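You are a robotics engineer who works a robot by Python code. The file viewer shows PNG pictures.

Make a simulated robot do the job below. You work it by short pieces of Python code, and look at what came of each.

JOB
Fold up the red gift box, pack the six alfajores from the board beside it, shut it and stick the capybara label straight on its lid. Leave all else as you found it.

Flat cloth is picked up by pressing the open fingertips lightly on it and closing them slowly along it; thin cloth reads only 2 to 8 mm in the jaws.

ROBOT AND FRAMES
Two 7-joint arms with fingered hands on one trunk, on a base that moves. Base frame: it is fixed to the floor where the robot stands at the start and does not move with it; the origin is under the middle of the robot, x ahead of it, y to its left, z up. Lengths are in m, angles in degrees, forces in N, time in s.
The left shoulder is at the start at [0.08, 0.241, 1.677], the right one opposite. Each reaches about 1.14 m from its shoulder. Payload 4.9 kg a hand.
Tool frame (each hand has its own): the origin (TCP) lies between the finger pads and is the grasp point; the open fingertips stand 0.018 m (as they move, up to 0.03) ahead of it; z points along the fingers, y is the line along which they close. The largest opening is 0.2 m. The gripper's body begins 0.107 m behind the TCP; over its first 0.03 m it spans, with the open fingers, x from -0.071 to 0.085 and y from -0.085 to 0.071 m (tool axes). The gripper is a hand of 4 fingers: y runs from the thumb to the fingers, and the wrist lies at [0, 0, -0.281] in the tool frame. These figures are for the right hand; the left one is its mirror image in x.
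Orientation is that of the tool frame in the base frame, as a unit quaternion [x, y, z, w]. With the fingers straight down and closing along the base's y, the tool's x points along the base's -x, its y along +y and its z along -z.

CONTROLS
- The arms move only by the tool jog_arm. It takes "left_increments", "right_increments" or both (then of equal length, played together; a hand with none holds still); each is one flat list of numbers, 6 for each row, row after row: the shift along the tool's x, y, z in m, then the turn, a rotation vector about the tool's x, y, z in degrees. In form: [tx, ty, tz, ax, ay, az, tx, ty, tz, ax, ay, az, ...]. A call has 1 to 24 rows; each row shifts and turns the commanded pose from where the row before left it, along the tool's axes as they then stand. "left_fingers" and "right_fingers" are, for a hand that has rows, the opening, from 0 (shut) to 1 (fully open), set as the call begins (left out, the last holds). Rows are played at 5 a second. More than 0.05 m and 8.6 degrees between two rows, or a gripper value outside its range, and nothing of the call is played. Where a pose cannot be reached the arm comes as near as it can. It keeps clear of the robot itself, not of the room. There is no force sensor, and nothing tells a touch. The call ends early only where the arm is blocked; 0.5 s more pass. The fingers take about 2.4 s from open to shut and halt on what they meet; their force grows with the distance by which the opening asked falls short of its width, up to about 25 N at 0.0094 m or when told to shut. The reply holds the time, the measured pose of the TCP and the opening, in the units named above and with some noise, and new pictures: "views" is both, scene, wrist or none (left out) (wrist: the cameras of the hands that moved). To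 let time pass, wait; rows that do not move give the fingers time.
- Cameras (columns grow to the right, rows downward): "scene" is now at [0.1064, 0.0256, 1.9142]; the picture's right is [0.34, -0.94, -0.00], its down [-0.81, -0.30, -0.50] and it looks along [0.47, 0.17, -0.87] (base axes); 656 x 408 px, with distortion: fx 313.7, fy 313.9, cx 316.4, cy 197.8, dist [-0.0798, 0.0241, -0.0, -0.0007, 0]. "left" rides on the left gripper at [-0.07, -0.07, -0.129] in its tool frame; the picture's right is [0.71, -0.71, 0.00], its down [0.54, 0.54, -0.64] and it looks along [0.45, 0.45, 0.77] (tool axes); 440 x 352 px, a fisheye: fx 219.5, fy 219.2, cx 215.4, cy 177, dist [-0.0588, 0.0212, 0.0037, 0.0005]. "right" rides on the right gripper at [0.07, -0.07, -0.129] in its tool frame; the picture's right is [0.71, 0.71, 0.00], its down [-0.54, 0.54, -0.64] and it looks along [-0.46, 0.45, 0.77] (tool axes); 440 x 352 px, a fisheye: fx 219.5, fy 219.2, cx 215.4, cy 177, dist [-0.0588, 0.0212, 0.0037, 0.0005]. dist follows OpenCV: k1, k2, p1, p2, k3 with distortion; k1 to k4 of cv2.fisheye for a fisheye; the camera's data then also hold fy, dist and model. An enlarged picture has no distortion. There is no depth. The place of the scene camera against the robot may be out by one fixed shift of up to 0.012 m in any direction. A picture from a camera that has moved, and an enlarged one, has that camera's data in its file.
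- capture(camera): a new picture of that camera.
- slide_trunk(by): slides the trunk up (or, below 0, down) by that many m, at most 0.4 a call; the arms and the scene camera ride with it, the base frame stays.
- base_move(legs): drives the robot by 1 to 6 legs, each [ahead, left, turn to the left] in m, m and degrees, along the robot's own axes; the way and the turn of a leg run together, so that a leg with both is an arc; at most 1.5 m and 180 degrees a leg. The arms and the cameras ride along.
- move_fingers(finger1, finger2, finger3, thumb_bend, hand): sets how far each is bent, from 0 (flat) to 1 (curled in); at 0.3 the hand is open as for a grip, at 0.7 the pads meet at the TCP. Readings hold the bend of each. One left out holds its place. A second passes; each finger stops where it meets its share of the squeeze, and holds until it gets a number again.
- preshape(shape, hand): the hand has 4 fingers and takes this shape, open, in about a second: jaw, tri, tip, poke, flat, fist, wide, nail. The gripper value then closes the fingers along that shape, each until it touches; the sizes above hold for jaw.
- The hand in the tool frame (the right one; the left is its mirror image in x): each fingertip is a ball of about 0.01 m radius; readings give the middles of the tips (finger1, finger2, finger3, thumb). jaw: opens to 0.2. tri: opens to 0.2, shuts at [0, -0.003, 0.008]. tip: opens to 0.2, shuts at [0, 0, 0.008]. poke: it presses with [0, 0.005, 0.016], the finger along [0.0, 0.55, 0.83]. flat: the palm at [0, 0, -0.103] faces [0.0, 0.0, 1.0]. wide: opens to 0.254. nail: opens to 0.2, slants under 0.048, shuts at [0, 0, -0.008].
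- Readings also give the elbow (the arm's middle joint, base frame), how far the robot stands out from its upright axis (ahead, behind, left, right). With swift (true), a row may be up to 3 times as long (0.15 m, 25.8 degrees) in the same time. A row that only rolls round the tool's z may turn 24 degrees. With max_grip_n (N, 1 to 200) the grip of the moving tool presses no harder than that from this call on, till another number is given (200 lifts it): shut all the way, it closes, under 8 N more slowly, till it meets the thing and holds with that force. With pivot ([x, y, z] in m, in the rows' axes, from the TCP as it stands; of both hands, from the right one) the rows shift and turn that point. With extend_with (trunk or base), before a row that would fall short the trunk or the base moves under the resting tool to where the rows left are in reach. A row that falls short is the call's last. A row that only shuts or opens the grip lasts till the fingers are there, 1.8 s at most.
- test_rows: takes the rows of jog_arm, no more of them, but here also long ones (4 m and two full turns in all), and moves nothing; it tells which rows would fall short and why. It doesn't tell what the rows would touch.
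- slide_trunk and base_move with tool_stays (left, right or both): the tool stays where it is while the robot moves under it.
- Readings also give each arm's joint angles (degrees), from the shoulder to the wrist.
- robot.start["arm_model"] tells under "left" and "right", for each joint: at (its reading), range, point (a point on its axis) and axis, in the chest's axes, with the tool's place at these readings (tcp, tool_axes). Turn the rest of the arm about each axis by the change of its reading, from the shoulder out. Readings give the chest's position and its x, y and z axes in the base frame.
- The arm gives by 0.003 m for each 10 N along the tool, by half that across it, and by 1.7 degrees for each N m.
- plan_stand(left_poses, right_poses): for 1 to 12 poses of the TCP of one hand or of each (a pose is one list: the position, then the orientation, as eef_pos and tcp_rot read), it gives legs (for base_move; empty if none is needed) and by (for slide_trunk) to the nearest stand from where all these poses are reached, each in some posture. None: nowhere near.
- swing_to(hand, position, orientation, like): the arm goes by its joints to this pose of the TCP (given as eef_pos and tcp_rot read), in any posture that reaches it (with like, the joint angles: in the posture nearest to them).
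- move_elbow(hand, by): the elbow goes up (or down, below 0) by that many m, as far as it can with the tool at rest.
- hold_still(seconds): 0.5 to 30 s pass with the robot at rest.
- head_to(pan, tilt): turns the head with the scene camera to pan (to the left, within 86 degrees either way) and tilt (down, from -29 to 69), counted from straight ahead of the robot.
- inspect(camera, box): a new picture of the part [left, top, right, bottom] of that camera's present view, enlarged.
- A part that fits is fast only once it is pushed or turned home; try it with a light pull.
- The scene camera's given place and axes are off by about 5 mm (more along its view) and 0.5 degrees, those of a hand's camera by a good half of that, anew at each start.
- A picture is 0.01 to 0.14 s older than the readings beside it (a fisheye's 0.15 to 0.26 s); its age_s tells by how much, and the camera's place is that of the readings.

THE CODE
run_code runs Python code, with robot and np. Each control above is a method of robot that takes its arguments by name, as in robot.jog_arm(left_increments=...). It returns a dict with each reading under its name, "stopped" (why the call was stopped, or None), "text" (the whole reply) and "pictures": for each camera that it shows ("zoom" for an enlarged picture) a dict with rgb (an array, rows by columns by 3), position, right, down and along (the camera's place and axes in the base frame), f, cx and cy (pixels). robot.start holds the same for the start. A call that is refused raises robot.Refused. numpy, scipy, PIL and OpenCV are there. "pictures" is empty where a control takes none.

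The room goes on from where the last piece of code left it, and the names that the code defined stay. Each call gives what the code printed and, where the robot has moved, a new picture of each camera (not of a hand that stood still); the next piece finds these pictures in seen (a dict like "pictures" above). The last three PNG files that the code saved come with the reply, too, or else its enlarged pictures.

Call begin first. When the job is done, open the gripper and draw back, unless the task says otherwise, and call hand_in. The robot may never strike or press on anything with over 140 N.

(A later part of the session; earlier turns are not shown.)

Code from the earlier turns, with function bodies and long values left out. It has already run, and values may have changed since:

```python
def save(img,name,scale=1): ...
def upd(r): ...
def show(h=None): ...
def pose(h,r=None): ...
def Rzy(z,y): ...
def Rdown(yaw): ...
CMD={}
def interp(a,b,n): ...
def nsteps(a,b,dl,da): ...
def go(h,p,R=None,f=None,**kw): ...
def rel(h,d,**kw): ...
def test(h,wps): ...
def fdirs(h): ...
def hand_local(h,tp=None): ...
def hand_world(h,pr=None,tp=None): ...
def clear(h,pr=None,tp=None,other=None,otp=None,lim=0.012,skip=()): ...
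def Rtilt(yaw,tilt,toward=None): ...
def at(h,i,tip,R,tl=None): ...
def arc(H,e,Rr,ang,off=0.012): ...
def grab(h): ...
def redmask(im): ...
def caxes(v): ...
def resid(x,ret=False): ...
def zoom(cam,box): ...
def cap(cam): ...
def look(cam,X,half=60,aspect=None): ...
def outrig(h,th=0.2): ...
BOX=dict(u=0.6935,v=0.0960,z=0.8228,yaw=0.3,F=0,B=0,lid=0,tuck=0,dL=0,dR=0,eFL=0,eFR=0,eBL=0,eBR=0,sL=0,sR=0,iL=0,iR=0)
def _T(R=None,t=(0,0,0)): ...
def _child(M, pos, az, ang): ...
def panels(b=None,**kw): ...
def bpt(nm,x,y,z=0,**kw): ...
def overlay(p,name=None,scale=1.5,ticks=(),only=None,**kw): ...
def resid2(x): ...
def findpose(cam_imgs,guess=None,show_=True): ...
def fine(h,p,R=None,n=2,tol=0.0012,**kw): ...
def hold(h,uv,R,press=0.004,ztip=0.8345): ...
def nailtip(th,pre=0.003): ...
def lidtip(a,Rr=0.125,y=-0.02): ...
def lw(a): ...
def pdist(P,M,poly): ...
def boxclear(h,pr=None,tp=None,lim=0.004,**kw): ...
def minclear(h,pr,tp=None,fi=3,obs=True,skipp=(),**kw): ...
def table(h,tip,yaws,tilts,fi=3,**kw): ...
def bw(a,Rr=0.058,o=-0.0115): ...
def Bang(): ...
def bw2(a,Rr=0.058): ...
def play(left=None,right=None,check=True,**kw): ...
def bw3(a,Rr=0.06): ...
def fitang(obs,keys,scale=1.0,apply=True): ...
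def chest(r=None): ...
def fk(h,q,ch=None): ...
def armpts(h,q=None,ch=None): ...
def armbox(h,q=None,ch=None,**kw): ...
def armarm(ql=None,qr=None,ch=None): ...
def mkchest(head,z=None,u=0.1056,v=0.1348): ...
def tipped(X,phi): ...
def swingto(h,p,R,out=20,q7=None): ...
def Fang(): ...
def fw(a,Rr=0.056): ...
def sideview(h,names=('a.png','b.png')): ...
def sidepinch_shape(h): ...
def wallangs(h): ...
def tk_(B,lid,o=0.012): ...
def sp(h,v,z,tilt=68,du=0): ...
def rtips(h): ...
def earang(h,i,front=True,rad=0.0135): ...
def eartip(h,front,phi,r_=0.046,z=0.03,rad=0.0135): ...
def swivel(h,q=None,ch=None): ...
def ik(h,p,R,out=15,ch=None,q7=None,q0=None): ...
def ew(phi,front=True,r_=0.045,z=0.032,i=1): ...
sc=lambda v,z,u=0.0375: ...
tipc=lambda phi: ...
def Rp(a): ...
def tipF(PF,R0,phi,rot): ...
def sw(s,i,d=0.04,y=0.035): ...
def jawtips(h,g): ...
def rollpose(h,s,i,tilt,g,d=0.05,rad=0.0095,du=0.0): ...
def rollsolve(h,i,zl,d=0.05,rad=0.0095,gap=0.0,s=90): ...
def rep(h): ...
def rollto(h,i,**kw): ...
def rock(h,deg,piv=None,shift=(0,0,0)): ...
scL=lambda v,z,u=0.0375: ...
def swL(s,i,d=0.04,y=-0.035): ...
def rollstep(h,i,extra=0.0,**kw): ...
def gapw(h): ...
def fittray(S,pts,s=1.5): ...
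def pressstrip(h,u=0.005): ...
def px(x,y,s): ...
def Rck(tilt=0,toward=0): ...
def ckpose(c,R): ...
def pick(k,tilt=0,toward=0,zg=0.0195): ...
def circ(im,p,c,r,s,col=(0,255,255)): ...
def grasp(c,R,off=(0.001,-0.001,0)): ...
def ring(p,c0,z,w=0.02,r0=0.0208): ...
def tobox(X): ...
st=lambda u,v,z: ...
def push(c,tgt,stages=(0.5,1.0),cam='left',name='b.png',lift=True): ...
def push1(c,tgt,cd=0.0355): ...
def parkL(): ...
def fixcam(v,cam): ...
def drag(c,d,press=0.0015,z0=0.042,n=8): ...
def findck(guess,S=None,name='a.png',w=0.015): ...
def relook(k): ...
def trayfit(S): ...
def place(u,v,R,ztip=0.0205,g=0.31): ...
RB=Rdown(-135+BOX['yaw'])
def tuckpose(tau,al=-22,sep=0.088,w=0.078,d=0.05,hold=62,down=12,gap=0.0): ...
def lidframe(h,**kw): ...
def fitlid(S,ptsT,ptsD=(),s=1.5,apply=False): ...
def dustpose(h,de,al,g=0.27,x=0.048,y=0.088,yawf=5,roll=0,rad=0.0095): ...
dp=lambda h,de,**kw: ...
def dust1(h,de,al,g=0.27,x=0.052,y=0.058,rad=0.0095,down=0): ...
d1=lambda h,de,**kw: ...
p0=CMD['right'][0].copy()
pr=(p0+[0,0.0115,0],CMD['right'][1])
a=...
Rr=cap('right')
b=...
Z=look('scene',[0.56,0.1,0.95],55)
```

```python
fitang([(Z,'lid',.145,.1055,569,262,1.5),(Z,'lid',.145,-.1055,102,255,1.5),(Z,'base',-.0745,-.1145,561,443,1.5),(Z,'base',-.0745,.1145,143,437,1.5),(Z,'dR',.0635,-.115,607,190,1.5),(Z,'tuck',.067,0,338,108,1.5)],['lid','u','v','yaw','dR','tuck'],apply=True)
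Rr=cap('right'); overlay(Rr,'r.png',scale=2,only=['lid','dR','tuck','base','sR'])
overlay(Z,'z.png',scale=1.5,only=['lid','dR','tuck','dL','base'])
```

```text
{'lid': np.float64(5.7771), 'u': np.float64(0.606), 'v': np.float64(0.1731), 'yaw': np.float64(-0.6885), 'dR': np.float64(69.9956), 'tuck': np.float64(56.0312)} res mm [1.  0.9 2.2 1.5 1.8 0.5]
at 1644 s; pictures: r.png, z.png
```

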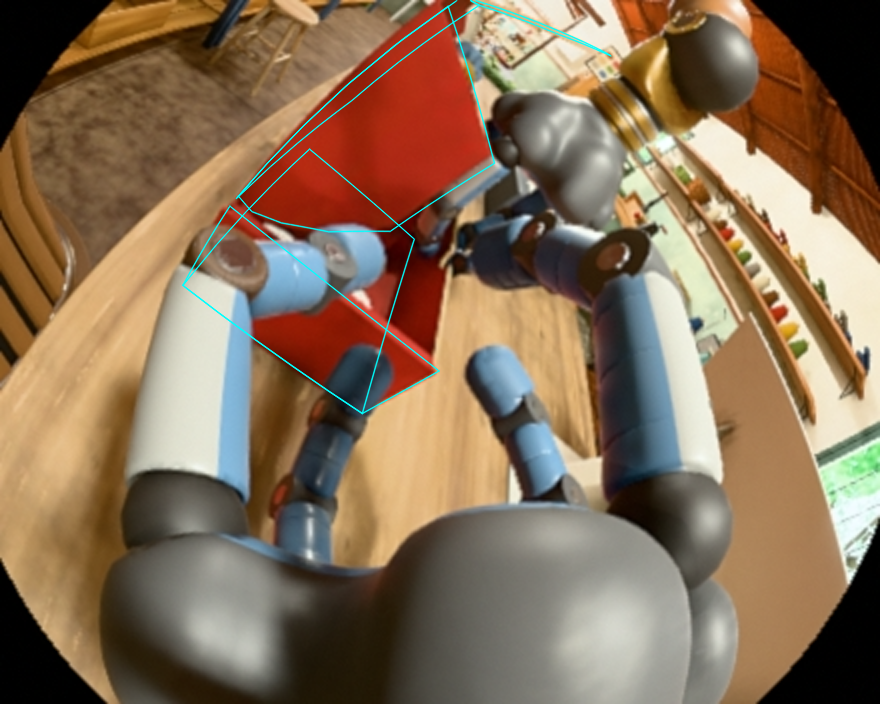

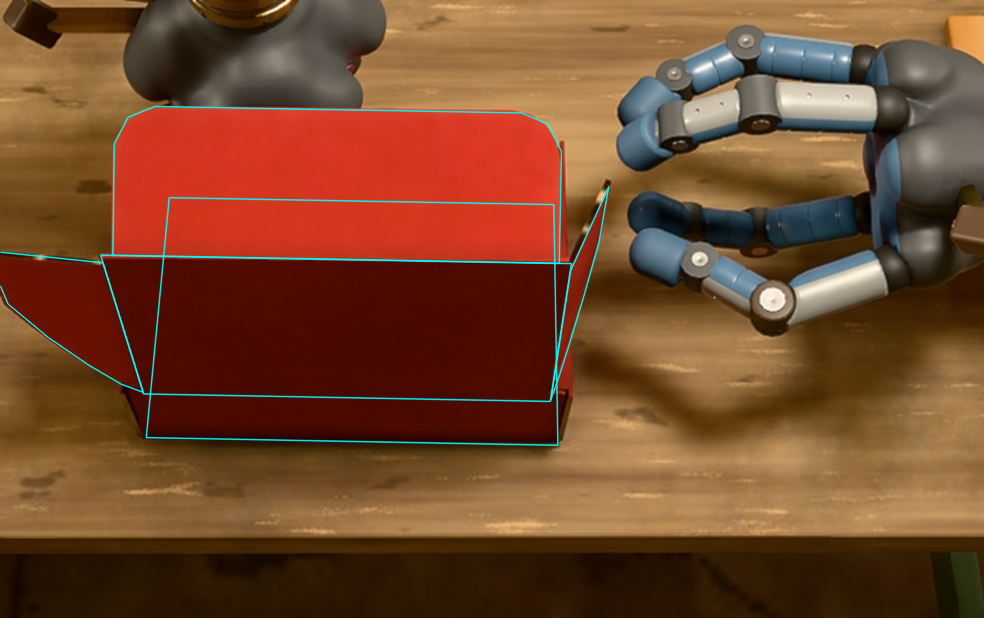

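```python
pl=CMD['left'][0].copy(); 
Rl=Rtilt(-135,15,toward=180)
for d,R_ in (([0,0,0.002],RB),([0.003,0,0.02],Rtilt(-135,8,toward=180)),([0.006,0,0.045],Rl),([0.03,0.03,0.07],Rl),([0.03,0.12,0.1],Rl)):
    pr=(pl+d,R_); print(d,boxclear('left',pr,jawtips('left',0.2),lim=0.02),clear('left',pr,jawtips('left',0.2)))
Rp=Rtilt(135,10,toward=180)
pp_=bpt('base',0.0745,-0.045,0.056)
for d in ([0,0,0],[0.004,0,0.03],[0.008,0,0.06],[0.03,-0.03,0.08]):
    pr=(pp_+d,Rp); print(d,boxclear('right',pr,jawtips('right',0.2),lim=0.02))
print(ik('right',pp_,Rp,20)); show()
```

```text
[0, 0, 0.002] {'F:f1': 0.019, 'F:f2': 0.018, 'F:f3': 0.015, 'F:f1T': 0.012, 'F:thT': 0.008, 'F:f2T': 0.011, 'F:th': 0.015, 'F:f3T': 0.008, 'eFL:f1': 0.017, 'sL:f1': 0.017, 'tL:f1': 0.011, 'iL:f1': 0.011} {}
[0.003, 0, 0.02] {'F:f1': 0.017, 'F:f2': 0.016, 'F:f3': 0.018, 'F:f1T': 0.01, 'F:thT': 0.009, 'F:f2T': 0.009, 'F:th': 0.018, 'F:f3T': 0.01, 'tL:f1': 0.018, 'iL:f1': 0.018} {}
[0.006, 0, 0.045] {'F:f1T': 0.02, 'F:thT': 0.015, 'F:f2T': 0.02, 'F:f3T': 0.015} {}
[0.03, 0.03, 0.07] {} {}
[0.03, 0.12, 0.1] {} {}
[0, 0, 0] {'F:f1': 0.016, 'F:f2': 0.017, 'F:f3': 0.016, 'F:f1T': 0.011, 'F:thT': 0.008, 'F:f2T': 0.011, 'F:th': 0.017, 'F:f3T': 0.007, 'tR:f1': 0.015, 'iR:f1': 0.015}
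[0.004, 0, 0.03] {'F:f1T': 0.01, 'F:thT': 0.012, 'F:f2T': 0.01, 'F:f3T': 0.011}
[0.008, 0, 0.06] {}
[0.03, -0.03, 0.08] {}
(array([   9.712 ,   23.7604,  -46.3843,   83.1245,   23.4172, -107.5062,  -96.6084]), np.float64(4.421030793782973e-13), np.float64(4.996324066171947e-11))
left p [0.6812 0.2189 0.8753] z [ 0.008 -0.003 -1.   ] y [-0.706 -0.708 -0.004] gap 0.0065 bend [0.69, 0.69, 0.7, 0.69] q [26.0, 79.4, -129.1, 97.5, 70.2, -53.6, -52.7]
right p [0.6263 0.011  0.9493] z [-0.     0.985 -0.173] y [1.    0.002 0.01 ] gap 0.0545 bend [0.59, 0.59, 0.59, 0.59] q [77.1, 46.9, -117.7, 82.8, 137.7, -61.4, -23.9]
at 1644 s; pictures: none, as the robot has not moved
```

```python
go('left',pl+[0,0,0.002],f=0.2,quiet=True); upd(robot.hold_still(seconds=0.8)); rep('left')
wl=[(pl+[0.003,0,0.02],Rtilt(-135,8,toward=180)),(pl+[0.006,0,0.045],Rl),(pl+[0.03,0.03,0.07],Rl),(pl+[0.03,0.14,0.1],Rl)]
test('left',wl)
play(left=wl)
pr0=CMD['right'][0].copy()
wr=[(pr0+[0,-0.05,0.02],None),(np.array([0.68,-0.03,0.97]),Rzy([0,0.6,-0.8],[0.2,0.8,0.6]) )]
print(robot.start['arm_model']['right'])
for yw in (135,45,-45,-135):
    for tl in (0,10):
        for out in (20,40):
            print(yw,tl,out,ik('right',pp_,Rtilt(yw,tl,toward=180),out))
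```

```text
left tips [[0.0538, 0.0686, 0.0484], [0.0537, 0.0258, 0.0487], [0.0962, 0.0276, 0.0485], [0.0959, 0.0692, 0.0492]] bend [0.62, 0.62, 0.62, 0.62] errL [ 0.0019 -0.0003  0.001 ] errR [-0.0004  0.0014  0.0008]
every row is in reach
left fingertips at the last pose, as now bent (base frame): [[0.733, 0.283, 0.973], [0.728, 0.241, 0.973], [0.768, 0.235, 0.962], [0.774, 0.277, 0.962]]
left at [0.7104 0.3583 0.9743] err [ 0.0007 -0.0018 -0.0002] 0.5 deg
{'at': [30.82, 6.49, -1.93, 94.16, 0.28, -100.53, -118.85], 'range': [[-107.0, 107.0], [-66.0, 124.0], [-147.0, 147.0], [2.0, 147.0], [-164.0, 164.0], [-115.0, 115.0], [-172.0, 172.0]], 'point': [[0.0739, -0.2409, 0.1107], [0.0743, -0.2409, 0.0004], [0.0878, -0.2487, -0.1329], [0.1552, -0.2867, -0.439], [0.2756, -0.3532, -0.4549], [0.517, -0.4864, -0.4022], [0.5174, -0.4864, -0.4722]], 'axis': [[0.0034, 0.0, -1.0], [-0.5124, -0.8588, -0.0017], [0.1004, -0.0579, -0.9933], [-0.4834, -0.8754, 0.0022], [0.8601, -0.4744, 0.1877], [-0.4826, -0.8759, -0.0027], [0.0057, -0.0001, -1.0]], 'slides': [False, False, False, False, False, False, False], 'tcp': [0.5186, -0.4864, -0.6829], 'tool_axes': [[-1.0, 0.0001, -0.0057], [0.0001, 1.0, -0.0001], [0.0057, -0.0001, -1.0]]}
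135 0 20 (array([  18.8533,   19.922 ,  -57.1474,   91.9284,   16.9882, -102.4774,  -94.7168]), np.float64(9.489809492268385e-16), np.float64(5.233583920478581e-14))
135 0 40 (array([ 29.7999,  32.8974, -81.5241,  91.9275,  32.6457, -96.2093, -81.0563]), np.float64(1.5617981257914758e-14), np.float64(1.969532106114678e-12))
135 10 20 (array([   9.7273,   23.7527,  -46.4137,   83.4019,   23.4645, -107.7193,  -96.4889]), np.float64(4.163336342344337e-16), np.float64(2.09115843922314e-14))
135 10 40 (array([  22.8233,   34.863 ,  -73.3241,   83.4011,   40.9451, -100.3612,  -84.5023]), np.float64(1.7772239894833365e-16), np.float64(3.2877371626888306e-14))
45 0 20 (array([  18.8601,   19.9199,  -57.1553,   91.9331,   16.988 , -102.4786,   -4.7149]), np.float64(1.237537672871711e-15), np.float64(2.282409211304298e-14))
45 0 40 (array([ 29.8044,  32.8963, -81.5295,  91.9323,  32.6452, -96.2102,   8.9462]), np.float64(4.919240242683492e-15), np.float64(3.72130253038362e-13))
45 10 20 (array([   9.7323,   23.7501,  -46.4194,   83.4078,   23.4648, -107.7212,   -6.4867]), np.float64(1.2928379085624496e-14), np.float64(7.469991747339984e-13))
45 10 40 (array([  22.8278,   34.8616,  -73.329 ,   83.407 ,   40.9452, -100.3626,    5.5007]), np.float64(8.022867119633039e-14), np.float64(1.5507283493450373e-11))
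-45 0 20 (array([  18.8539,   19.9208,  -57.152 ,   91.9312,   16.9881, -102.4781,   85.2877]), np.float64(2.3440959842578265e-14), np.float64(3.1758890079148873e-12))
-45 0 40 (array([ 29.7991,  32.8967, -81.5273,  91.9303,  32.6454, -96.2098,  98.9486]), np.float64(3.3674217825303143e-13), np.float64(4.251002880926959e-11))
-45 10 20 (array([   9.7274,   23.7511,  -46.4172,   83.4058,   23.4651, -107.7205,   83.5157]), np.float64(7.022797422297326e-13), np.float64(7.688104538778827e-11))
-45 10 40 (array([  22.823 ,   34.8622,  -73.3271,   83.4051,   40.9456, -100.3619,   95.5028]), np.float64(2.62758813725012e-13), np.float64(2.5506332883557508e-11))
-135 0 20 (array([   8.6214,   16.1728,  -42.2946,   91.9246,   11.0776, -103.7542,  170.    ]), np.float64(4.013662871713362e-05), np.float64(0.03200954760780546))
-135 0 40 (array([  30.0765,   34.039 ,  -82.9609,   91.9283,   33.8593,  -95.5305, -170.    ]), np.float64(1.298006933643397e-05), np.float64(0.00971203042693196))
-135 10 20 (array([   3.3206,   21.572 ,  -36.5473,   83.3952,   18.6455, -108.9917,  170.    ]), np.float64(3.223679977958877e-05), np.float64(0.024836595030275063))
-135 10 40 (array([  24.8364,   40.4072,  -81.7603,   83.436 ,   47.9825,  -96.0768, -170.    ]), np.float64(0.00010061345869417194), np.float64(0.07055002579237521))
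at 1648 s; pictures: scene, left
```

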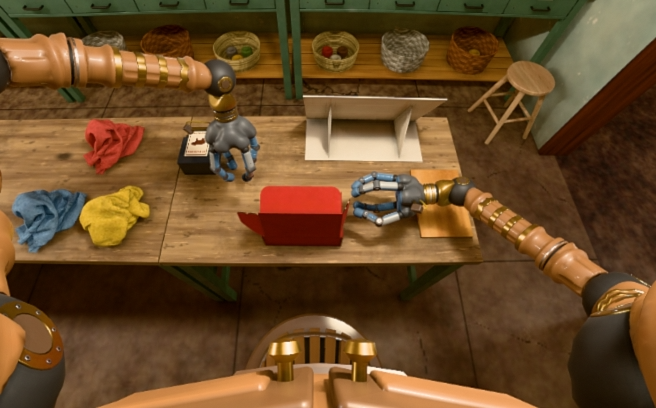

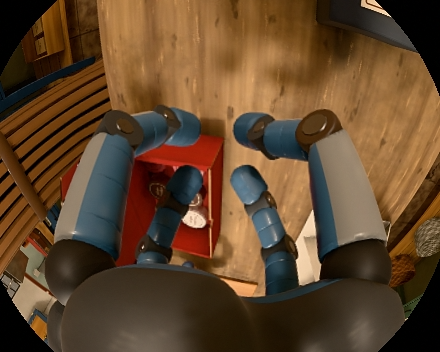

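```python
def pathclear(h,w,tp=None,lim=0.01,**kw):
    cur=CMD[h]; out={}
    for p,R in w:
        tg=(np.array(p,float),R if R is not None else cur[1])
        for pr in interp(cur,tg,nsteps(cur,tg,0.015,8)):
            for k,v in list(boxclear(h,pr,tp,lim=lim,**kw).items())+list(clear(h,pr,tp).items()): out[k]=min(v,out.get(k,9))
        cur=tg
    return out
wr=[(pr0+[0,-0.06,0.02],None),(np.array([0.66,-0.07,0.98]),Rdown(0)),(np.array([0.68,-0.05,0.98]),Rdown(70)),(np.array([0.69,0.0,0.97]),Rp),(pp_+[0.02,-0.01,0.075],Rp)]
print(pathclear('right',wr,lim=0.02)); test('right',wr)
```

```text
{}
every row is in reach
right fingertips at the last pose, as now bent (base frame): [[0.679, -0.002, 0.951], [0.686, 0.05, 0.951], [0.737, 0.042, 0.942], [0.73, -0.009, 0.942]]
at 1648 s; pictures: scene
```

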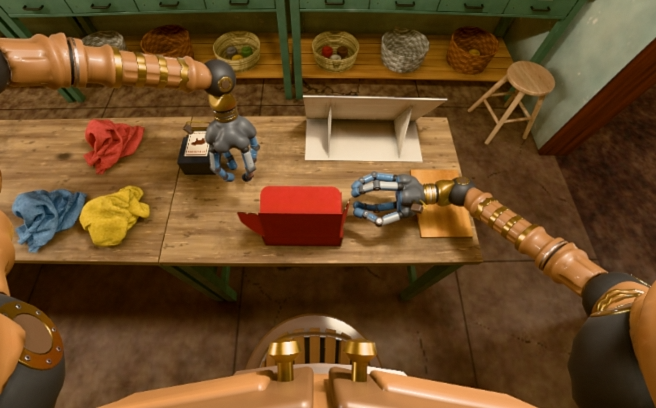

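```python
play(right=wr,rf=0.2); show('right')
L=cap('left'); Rr=cap('right')
save(np.hstack([overlay(L,None,scale=2,only=['lid','dR','dL','tuck','base','F','tL','tR']),overlay(Rr,None,scale=2,only=['lid','dR','tuck','base','F','tR','tL'])]),'r.png')
Z=look('scene',[0.58,0.17,0.92],60); overlay(Z,'z.png',scale=1.5,only=['lid','dR','tuck','dL','base'])
```

```text
right at [0.7016 0.1163 0.9551] err [ 0.0016 -0.0008  0.0031] 0.7 deg
right p [0.7016 0.1163 0.9551] z [-0.176 -0.004 -0.984] y [-0.689  0.715  0.12 ] gap 0.0393 bend [0.62, 0.62, 0.62, 0.62] q [17.0, 86.3, -124.0, 90.0, 96.5, -59.1, -65.1]
at 1658 s; pictures: scene, right, r.png, z.png
```

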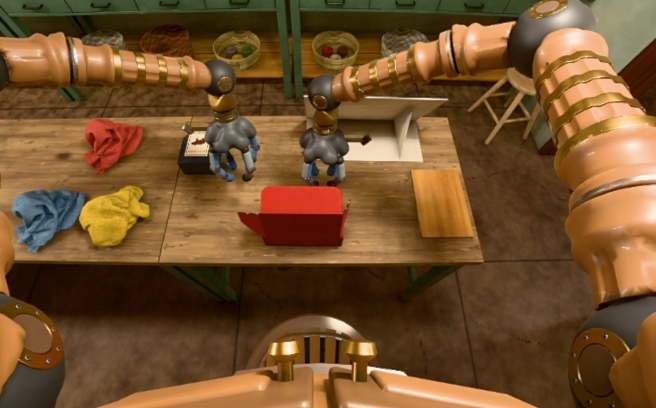

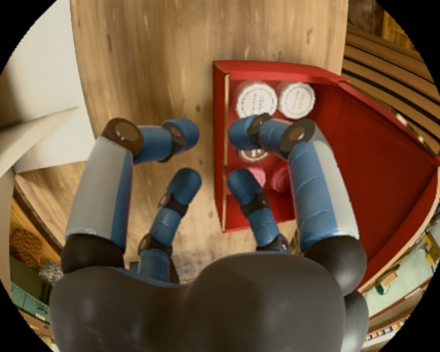

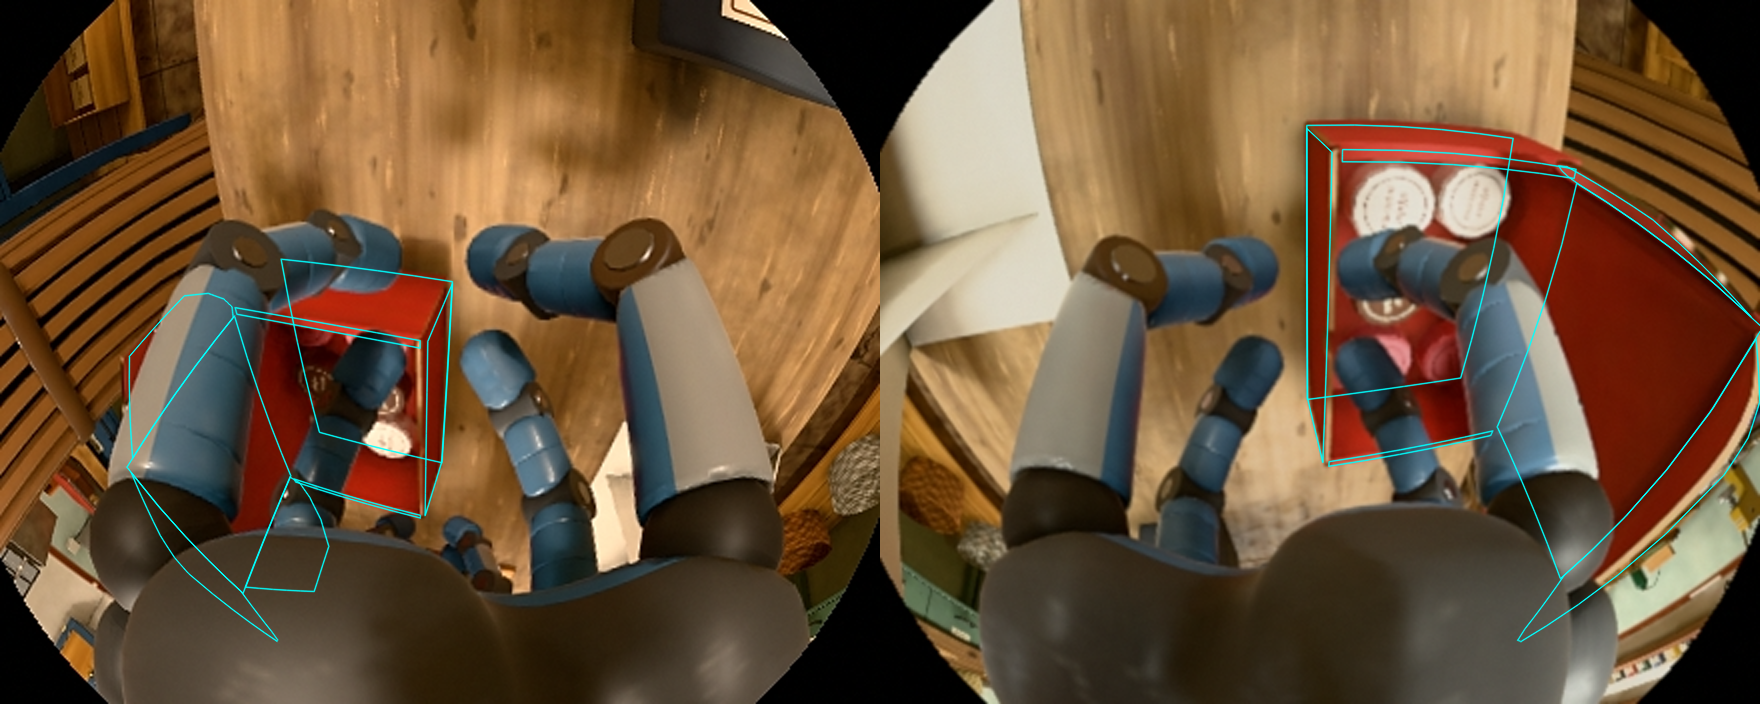

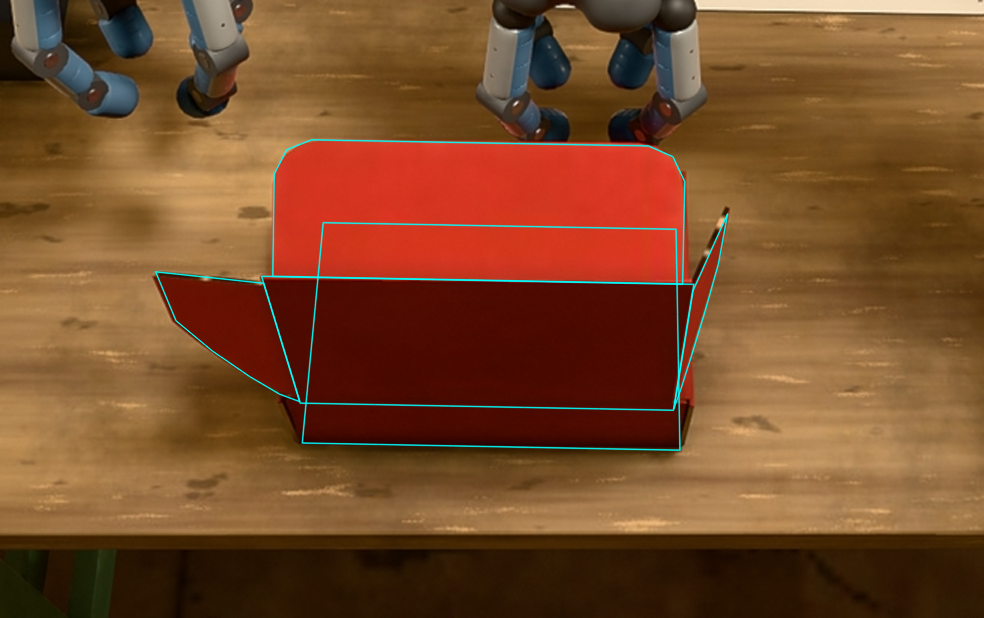

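```python
pp_=bpt('base',0.0745,-0.045,0.056)
play(right=[(pp_+[0.008,0,0.045],Rp)],quiet=True)
fine('right',pp_+[0.0014,0,0],Rp); rep('right')
e=pose('right')[0]-CMD['right'][0]
go('right',CMD['right'][0],f=0.0,grip=18,quiet=True); upd(robot.hold_still(seconds=0.8)); rep('right')
rel('right',[0,0,-0.002],quiet=True); rep('right')
pa=dust1('left',2,5,down=10)
wl=[(np.array([0.66,0.42,0.99]),Rdown(-70)),(np.array([0.6,0.43,0.98]),Rdown(0)),(pa[0]+[0,0.065,0.0],pa[1]),pa]
print(pathclear('left',wl,jawtips('left',0.27),lim=0.01)); test('left',wl)
```

```text
right fine err [ 0.0007  0.0004 -0.0001]
right tips [[0.0551, -0.065, 0.0521], [0.0547, -0.0238, 0.052], [0.0955, -0.0238, 0.0445], [0.0966, -0.0657, 0.044]] bend [0.62, 0.62, 0.62, 0.62] errL [-0.0005  0.0005 -0.0004] errR [ 0.0007  0.0004 -0.0001]
right tips [[0.066, -0.0537, 0.0501], [0.0664, -0.037, 0.0492], [0.0832, -0.0367, 0.0475], [0.0822, -0.0525, 0.047]] bend [0.69, 0.69, 0.7, 0.69] errL [-0.0004  0.0006 -0.0004] errR [ 0.0009  0.0001 -0.0003]
right tips [[0.0653, -0.0532, 0.0501], [0.0656, -0.0365, 0.0492], [0.0825, -0.0362, 0.0474], [0.0816, -0.052, 0.047]] bend [0.69, 0.69, 0.7, 0.69] errL [-0.0004  0.0005 -0.0004] errR [0.0003 0.0006 0.0017]
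{'dL:f1': -0.006, 'dL:f1T': -0.006}
every row is in reach
left fingertips at the last pose, as now bent (base frame): [[0.607, 0.244, 0.982], [0.637, 0.245, 0.953], [0.609, 0.253, 0.923], [0.578, 0.254, 0.952]]
at 1664 s; pictures: scene, right
```

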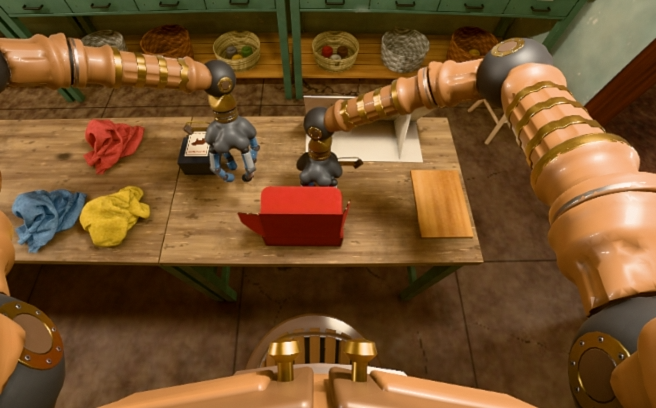

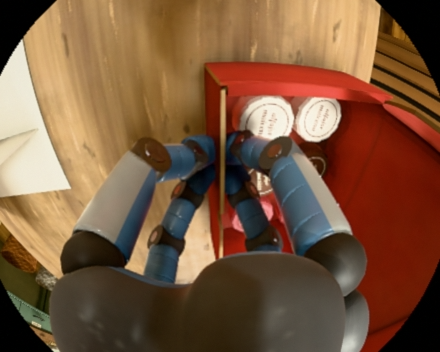

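```python
pa=dust1('left',12,6,down=10)
wl=[(np.array([0.66,0.42,0.99]),Rdown(-70)),(np.array([0.6,0.43,0.98]),Rdown(0)),(pa[0]+[0,0.065,0.0],pa[1])]
print(pathclear('left',wl+[pa],jawtips('left',0.27),lim=0.01)); 
play(left=wl,lf=0.27); show('left')
L=cap('left'); overlay(L,'l.png',scale=2,only=['lid','dL','tuck','base','sL'])
Z=look('scene',[0.56,0.24,0.95],55); overlay(Z,'z.png',scale=1.5,only=['lid','dR','tuck','dL','base'])
```

```text
{'dL:f1T': 0.005, 'dL:f1': 0.004, 'dL:thT': 0.002}
left at [0.5779 0.406  0.9529] err [ 0.001   0.0013 -0.0004] 0.7 deg
left p [0.5779 0.406  0.9529] z [-0.008 -0.987 -0.163] y [ 1.    -0.01   0.012] gap 0.0536 bend [0.59, 0.59, 0.59, 0.59] q [91.2, 48.4, -115.3, 79.6, 133.3, -78.9, -25.4]
at 1672 s; pictures: scene, left, l.png, z.png
```

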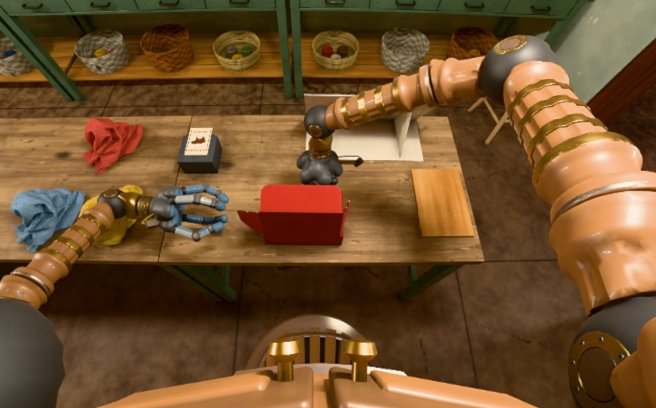

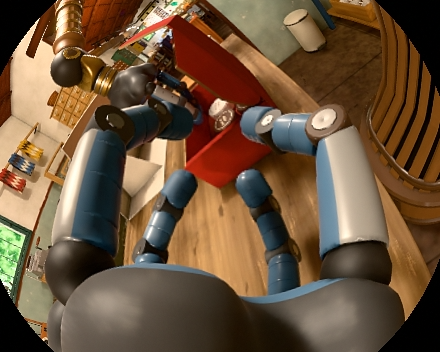

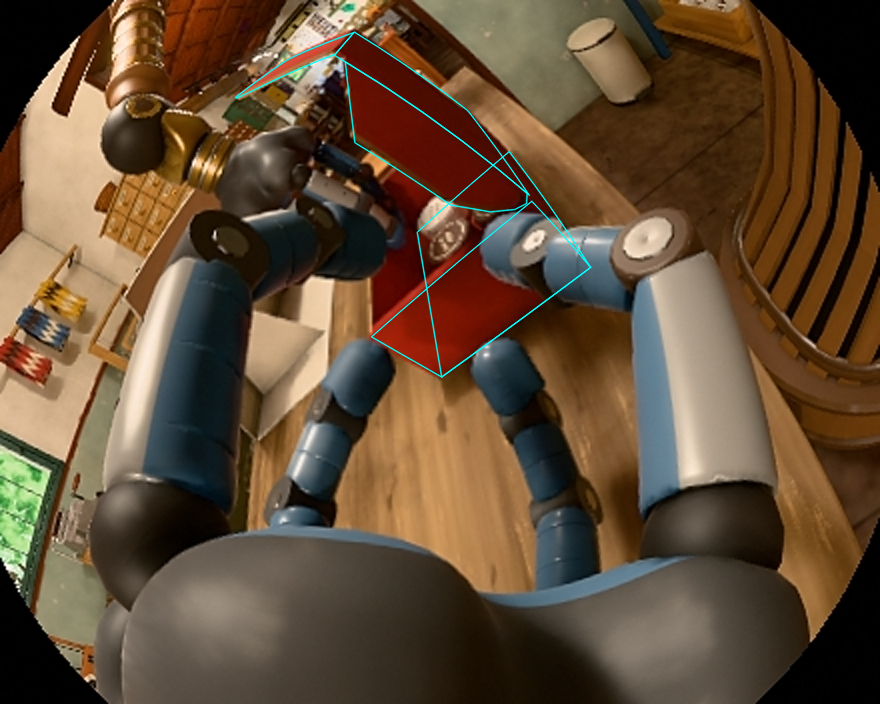

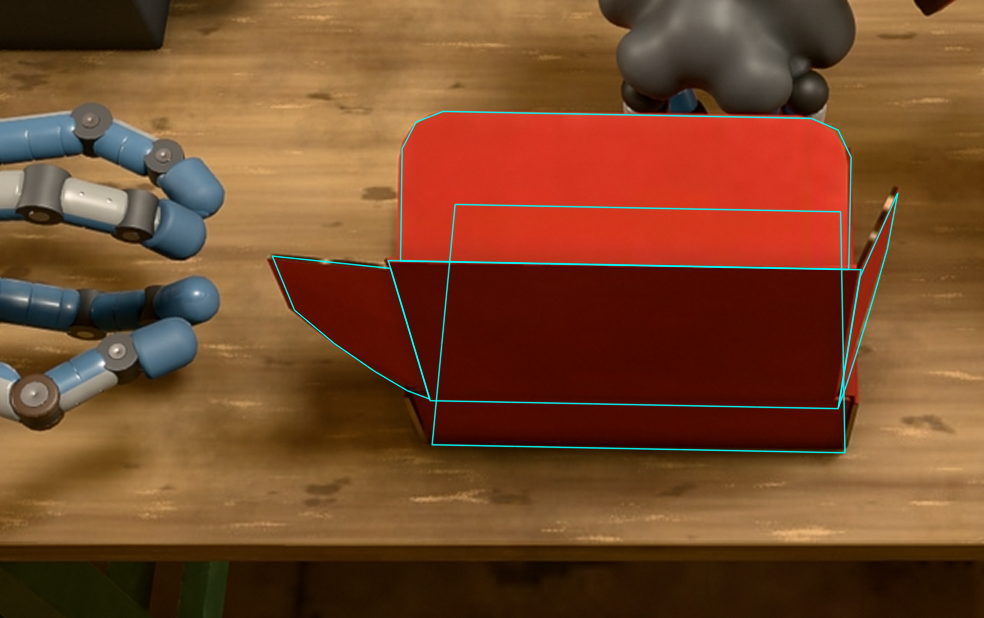

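```python
go('left',*pa,quiet=True)
for de,al in ((20,7),(30,8),(40,8),(50,7),(60,6)):
    go('left',*dust1('left',de,al,down=10),quiet=True)
rep('left')
Z=look('scene',[0.56,0.24,0.95],55); overlay(Z,'z.png',scale=1.5,only=['lid','dR','tuck','dL','base'],dL=57,lid=11)
```

```text
left tips [[0.0075, 0.1315, 0.1648], [0.0451, 0.1383, 0.1291], [0.0086, 0.1435, 0.0917], [-0.0282, 0.1382, 0.128]] bend [0.59, 0.59, 0.59, 0.59] errL [ 0.0009 -0.0013  0.0012] errR [0.0008 0.0005 0.0017]
at 1676 s; pictures: scene, left, z.png
```

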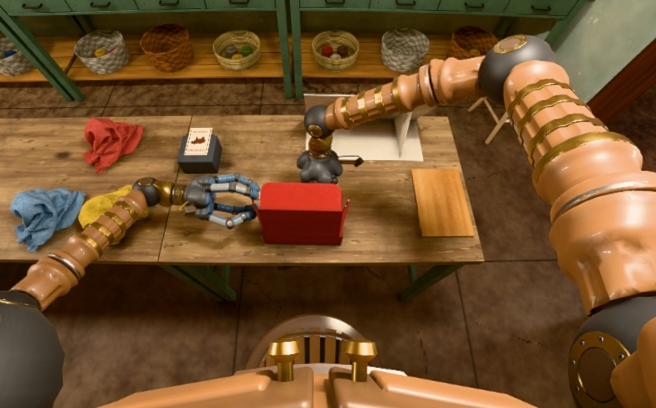

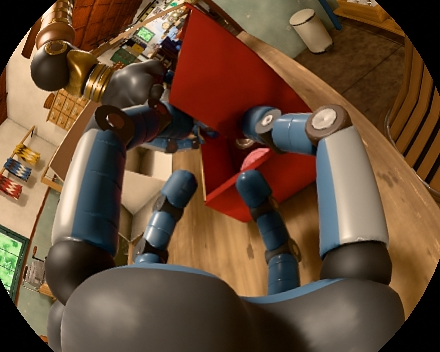

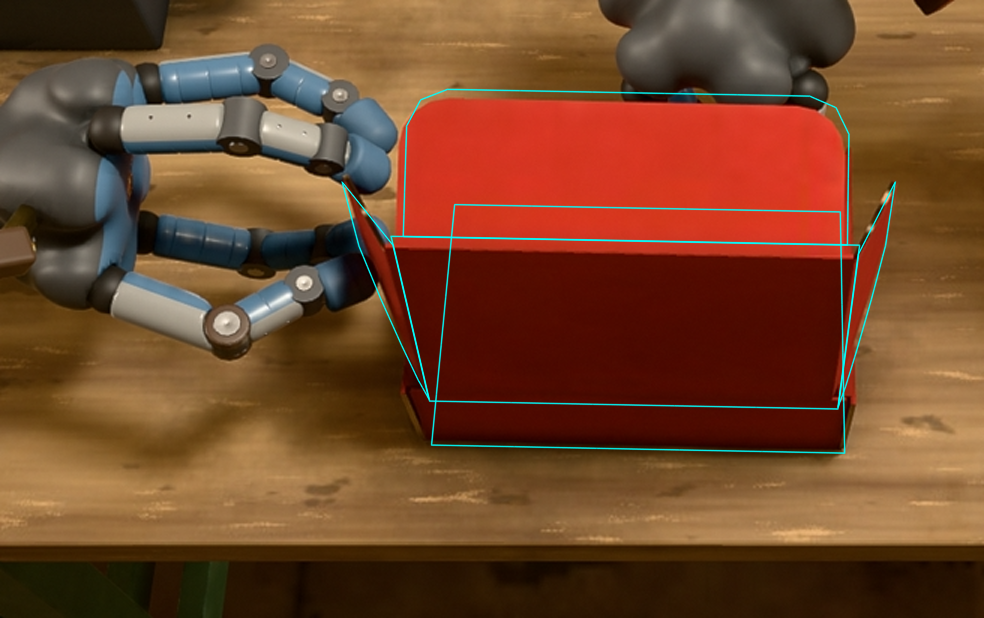

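```python
fitang([(Z,'lid',.145,.1055,853,257,1.5),(Z,'lid',.145,-.1055,386,243,1.5),(Z,'base',-.0745,-.1145,841,454,1.5),(Z,'base',-.0745,.1145,428,441,1.5),(Z,'dL',.0635,.115,346,183,1.5),(Z,'dR',.0635,-.115,891,185,1.5),(Z,'tuck',.067,0,620,103,1.5)],['lid','u','v','yaw','dR','dL','tuck'],apply=True)
for de,al in ((70,5),(80,5),(90,5)):
    pr=dust1('left',de,al,down=10); print(boxclear('left',pr,lim=0.004,dL=de),clear('left',pr))
    go('left',*pr,quiet=True)
rep('left'); upd(robot.hold_still(seconds=0.5))
L=cap('left'); overlay(L,'l.png',scale=2,only=['lid','dL','tuck','base','sL'],dL=90,ticks=[('dL','dL',(0.0635,0.115),range(70,130,10))])
Z=look('scene',[0.56,0.24,0.95],55); overlay(Z,'z.png',scale=1.5,only=['lid','dR','tuck','dL','base'],dL=90)
```

```text
{'lid': np.float64(8.6846), 'u': np.float64(0.6065), 'v': np.float64(0.1746), 'yaw': np.float64(-1.0927), 'dR': np.float64(70.8866), 'dL': np.float64(60.8096), 'tuck': np.float64(40.3272)} res mm [1.1 0.7 0.5 0.8 1.3 0.7 0.6]
{'dL:f1': 0.001, 'dL:f1T': 0.001, 'dL:thT': -0.001} {}
{'dL:f1': 0.003, 'dL:f1T': 0.003, 'dL:thT': -0.002} {}
{'dL:thT': -0.002} {}
left tips [[0.0187, 0.1076, 0.1636], [0.0562, 0.1144, 0.1277], [0.0196, 0.1193, 0.0904], [-0.0167, 0.1144, 0.1267]] bend [0.59, 0.59, 0.59, 0.59] errL [ 0.0013 -0.0006  0.    ] errR [0.0007 0.0004 0.0016]
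at 1678 s; pictures: scene, left, l.png, z.png
```

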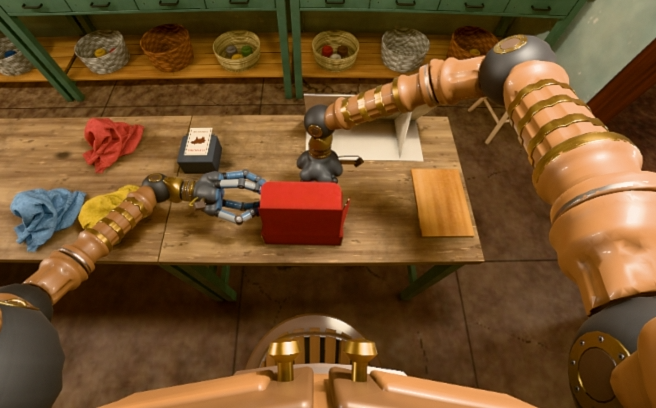

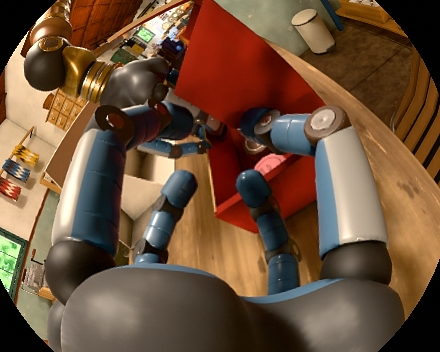

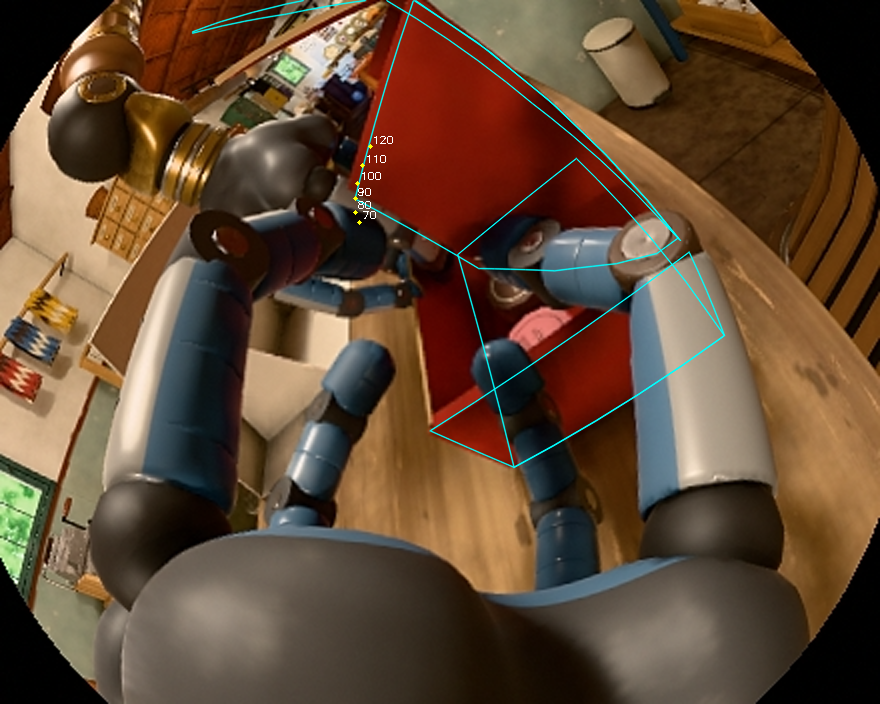

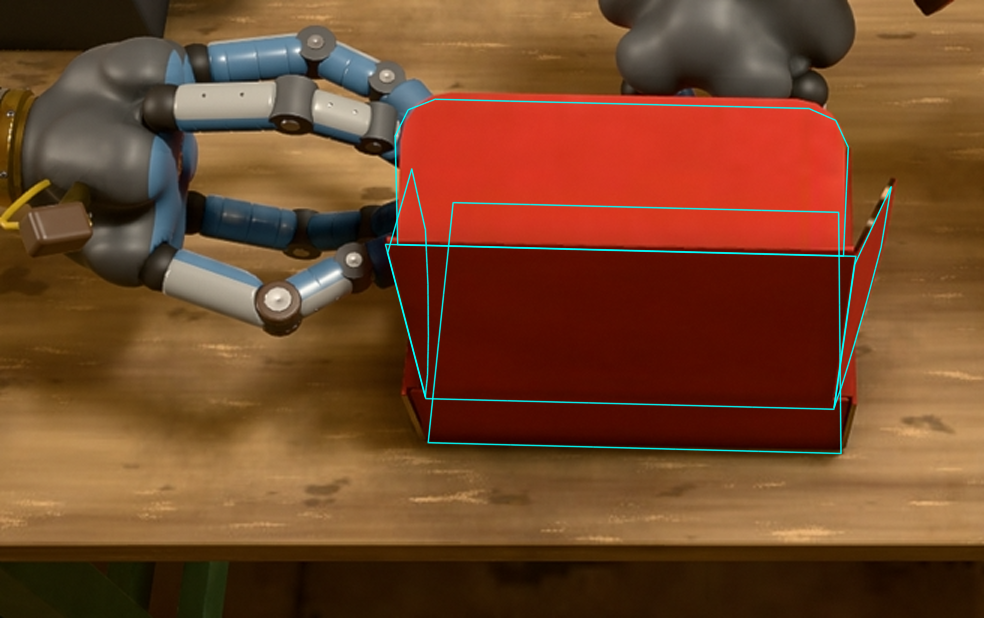

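```python
BOX['tuck']=56; BOX['lid']=9.5
p0=CMD['left'][0].copy()
pr=(p0+[0,-0.0105,0.003],CMD['left'][1]); print(boxclear('left',pr,lim=0.006,dL=103),clear('left',pr))
go('left',*pr,quiet=True); upd(robot.hold_still(seconds=0.6)); rep('left')
L=cap('left'); a=overlay(L,None,scale=2,only=['lid','dL','tuck','base','sL'],dL=103,ticks=[('dL','dL',(0.0635,0.115),range(70,130,10))])
play(left=[(p0+[0,0,0.003],None),(p0+[0,0.05,0.003],None)],quiet=True); upd(robot.hold_still(seconds=1))
L=cap('left'); b=overlay(L,None,scale=2,only=['lid','dL','tuck','base','sL'],dL=68,ticks=[('dL','dL',(0.0635,0.115),range(50,100,10))])
save(np.hstack([a,b]),'r.png')
Z=look('scene',[0.56,0.2,0.95],55); overlay(Z,'z.png',scale=1.5,only=['lid','dR','tuck','dL','base'],dL=68)
```

```text
{'dL:f1T': 0.005, 'dL:thT': -0.002, 'dL:th': 0.005, 'sL:f3': 0.002, 'sL:f3T': 0.004, 'tL:f3': 0.002, 'tL:f3T': 0.004, 'iL:f3': 0.005, 'iL:f3T': 0.005} {}
left tips [[0.0175, 0.0982, 0.1679], [0.055, 0.1051, 0.1321], [0.0183, 0.11, 0.0948], [-0.0189, 0.1033, 0.1316]] bend [0.59, 0.59, 0.59, 0.6] errL [-0.0002  0.0006  0.0014] errR [0.0003 0.0004 0.0016]
at 1682 s; pictures: scene, left, r.png, z.png
```

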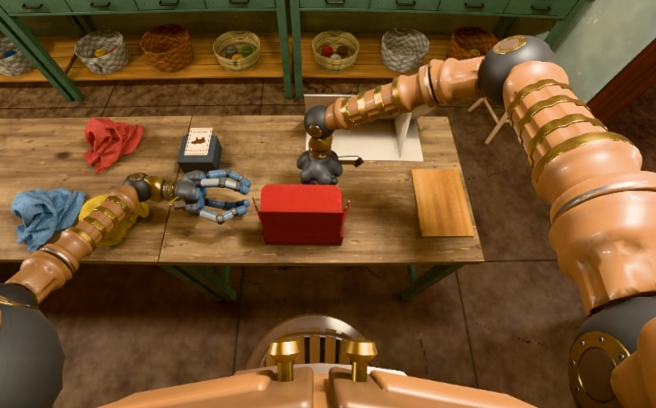

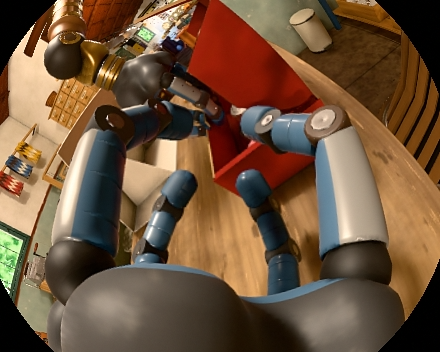

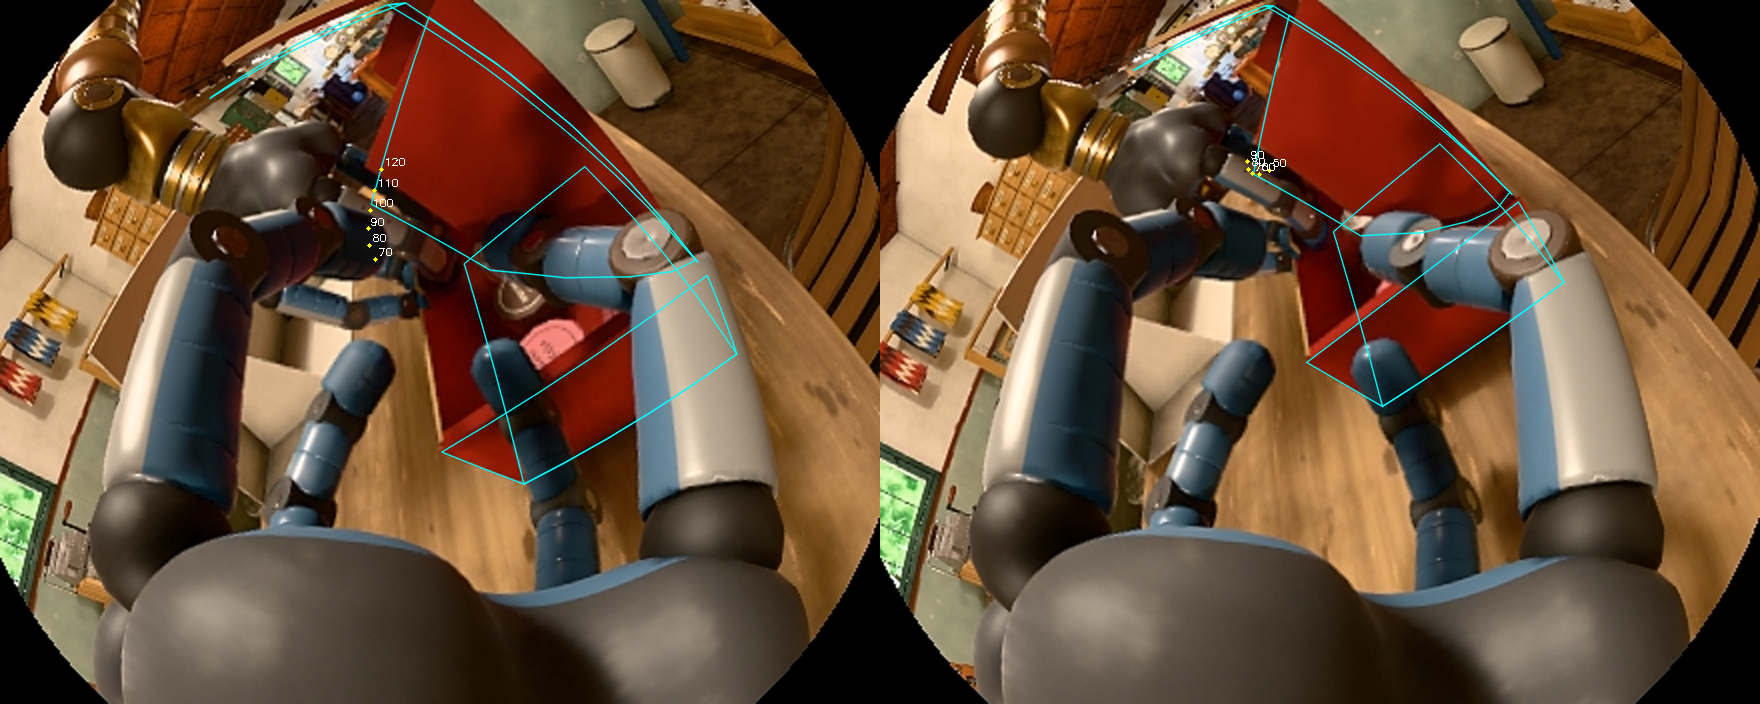

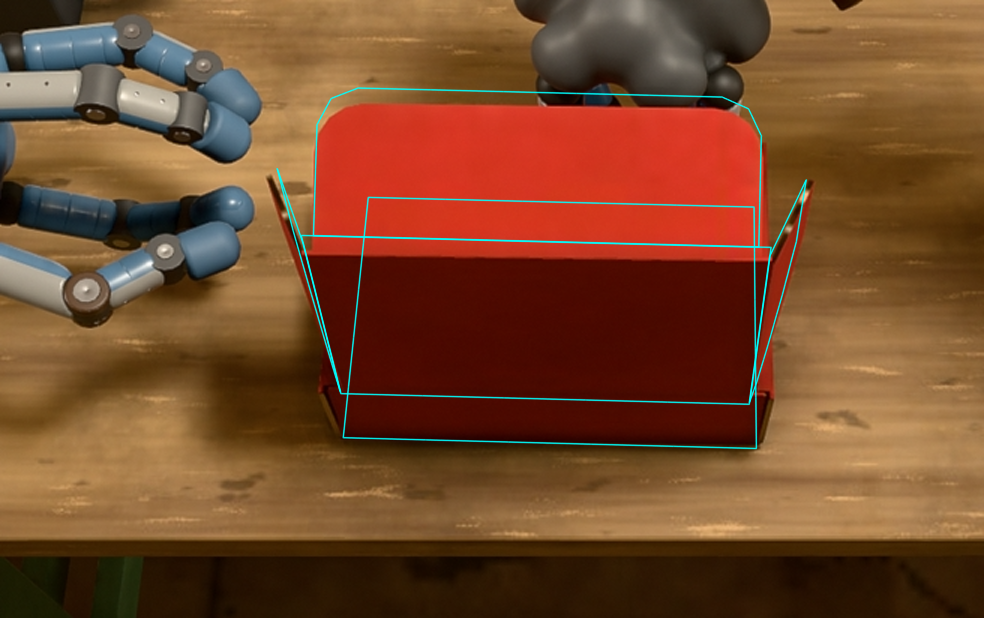

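```python
fitang([(Z,'lid',.145,.1055,769,261,1.5),(Z,'lid',.145,-.1055,302,255,1.5),(Z,'base',-.0745,-.1145,759,447,1.5),(Z,'base',-.0745,.1145,343,440,1.5),(Z,'dL',.0635,.115,269,175,1.5),(Z,'dR',.0635,-.115,811,182,1.5)],['lid','u','v','yaw','dR','dL'],apply=True)
pr_=CMD['right'][0].copy()
go('right',pr_+[0,0,0.002],f=0.2,grip=25,quiet=True); upd(robot.hold_still(seconds=0.8)); rep('right')
wr=[(pr_+[0.004,0,0.03],Rp),(pr_+[0.01,0,0.06],Rp),(pr_+[0.02,-0.03,0.08],Rp),(np.array([0.69,0.0,0.97]),Rp),(np.array([0.68,-0.05,0.98]),Rdown(70)),(np.array([0.66,-0.07,0.98]),Rdown(0))]
print(pathclear('right',wr,lim=0.012)); test('right',wr)
play(right=wr)
Z=look('scene',[0.56,0.17,0.95],55); overlay(Z,'z.png',scale=1.5,only=['lid','dR','tuck','dL','base'])
```

```text
{'lid': np.float64(6.2346), 'u': np.float64(0.6067), 'v': np.float64(0.1747), 'yaw': np.float64(-0.4654), 'dR': np.float64(69.3485), 'dL': np.float64(66.5523)} res mm [1.5 1.6 1.3 0.7 1.8 1.4]
right tips [[0.0548, -0.0677, 0.0508], [0.0532, -0.0253, 0.0517], [0.095, -0.0256, 0.043], [0.095, -0.0677, 0.0433]] bend [0.62, 0.62, 0.62, 0.62] errL [0.001  0.0001 0.0026] errR [ 0.0008  0.0007 -0.0006]
{'F:f1T': 0.008, 'F:thT': 0.01, 'F:f2T': 0.009, 'F:f3T': 0.009}
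every row is in reach
right fingertips at the last pose, as now bent (base frame): [[0.649, -0.13, 0.972], [0.674, -0.164, 0.972], [0.64, -0.188, 0.972], [0.615, -0.155, 0.972]]
right at [ 0.659  -0.0691  0.9782] err [-0.001   0.0009 -0.0018] 0.4 deg
at 1691 s; pictures: scene, right, z.png
```

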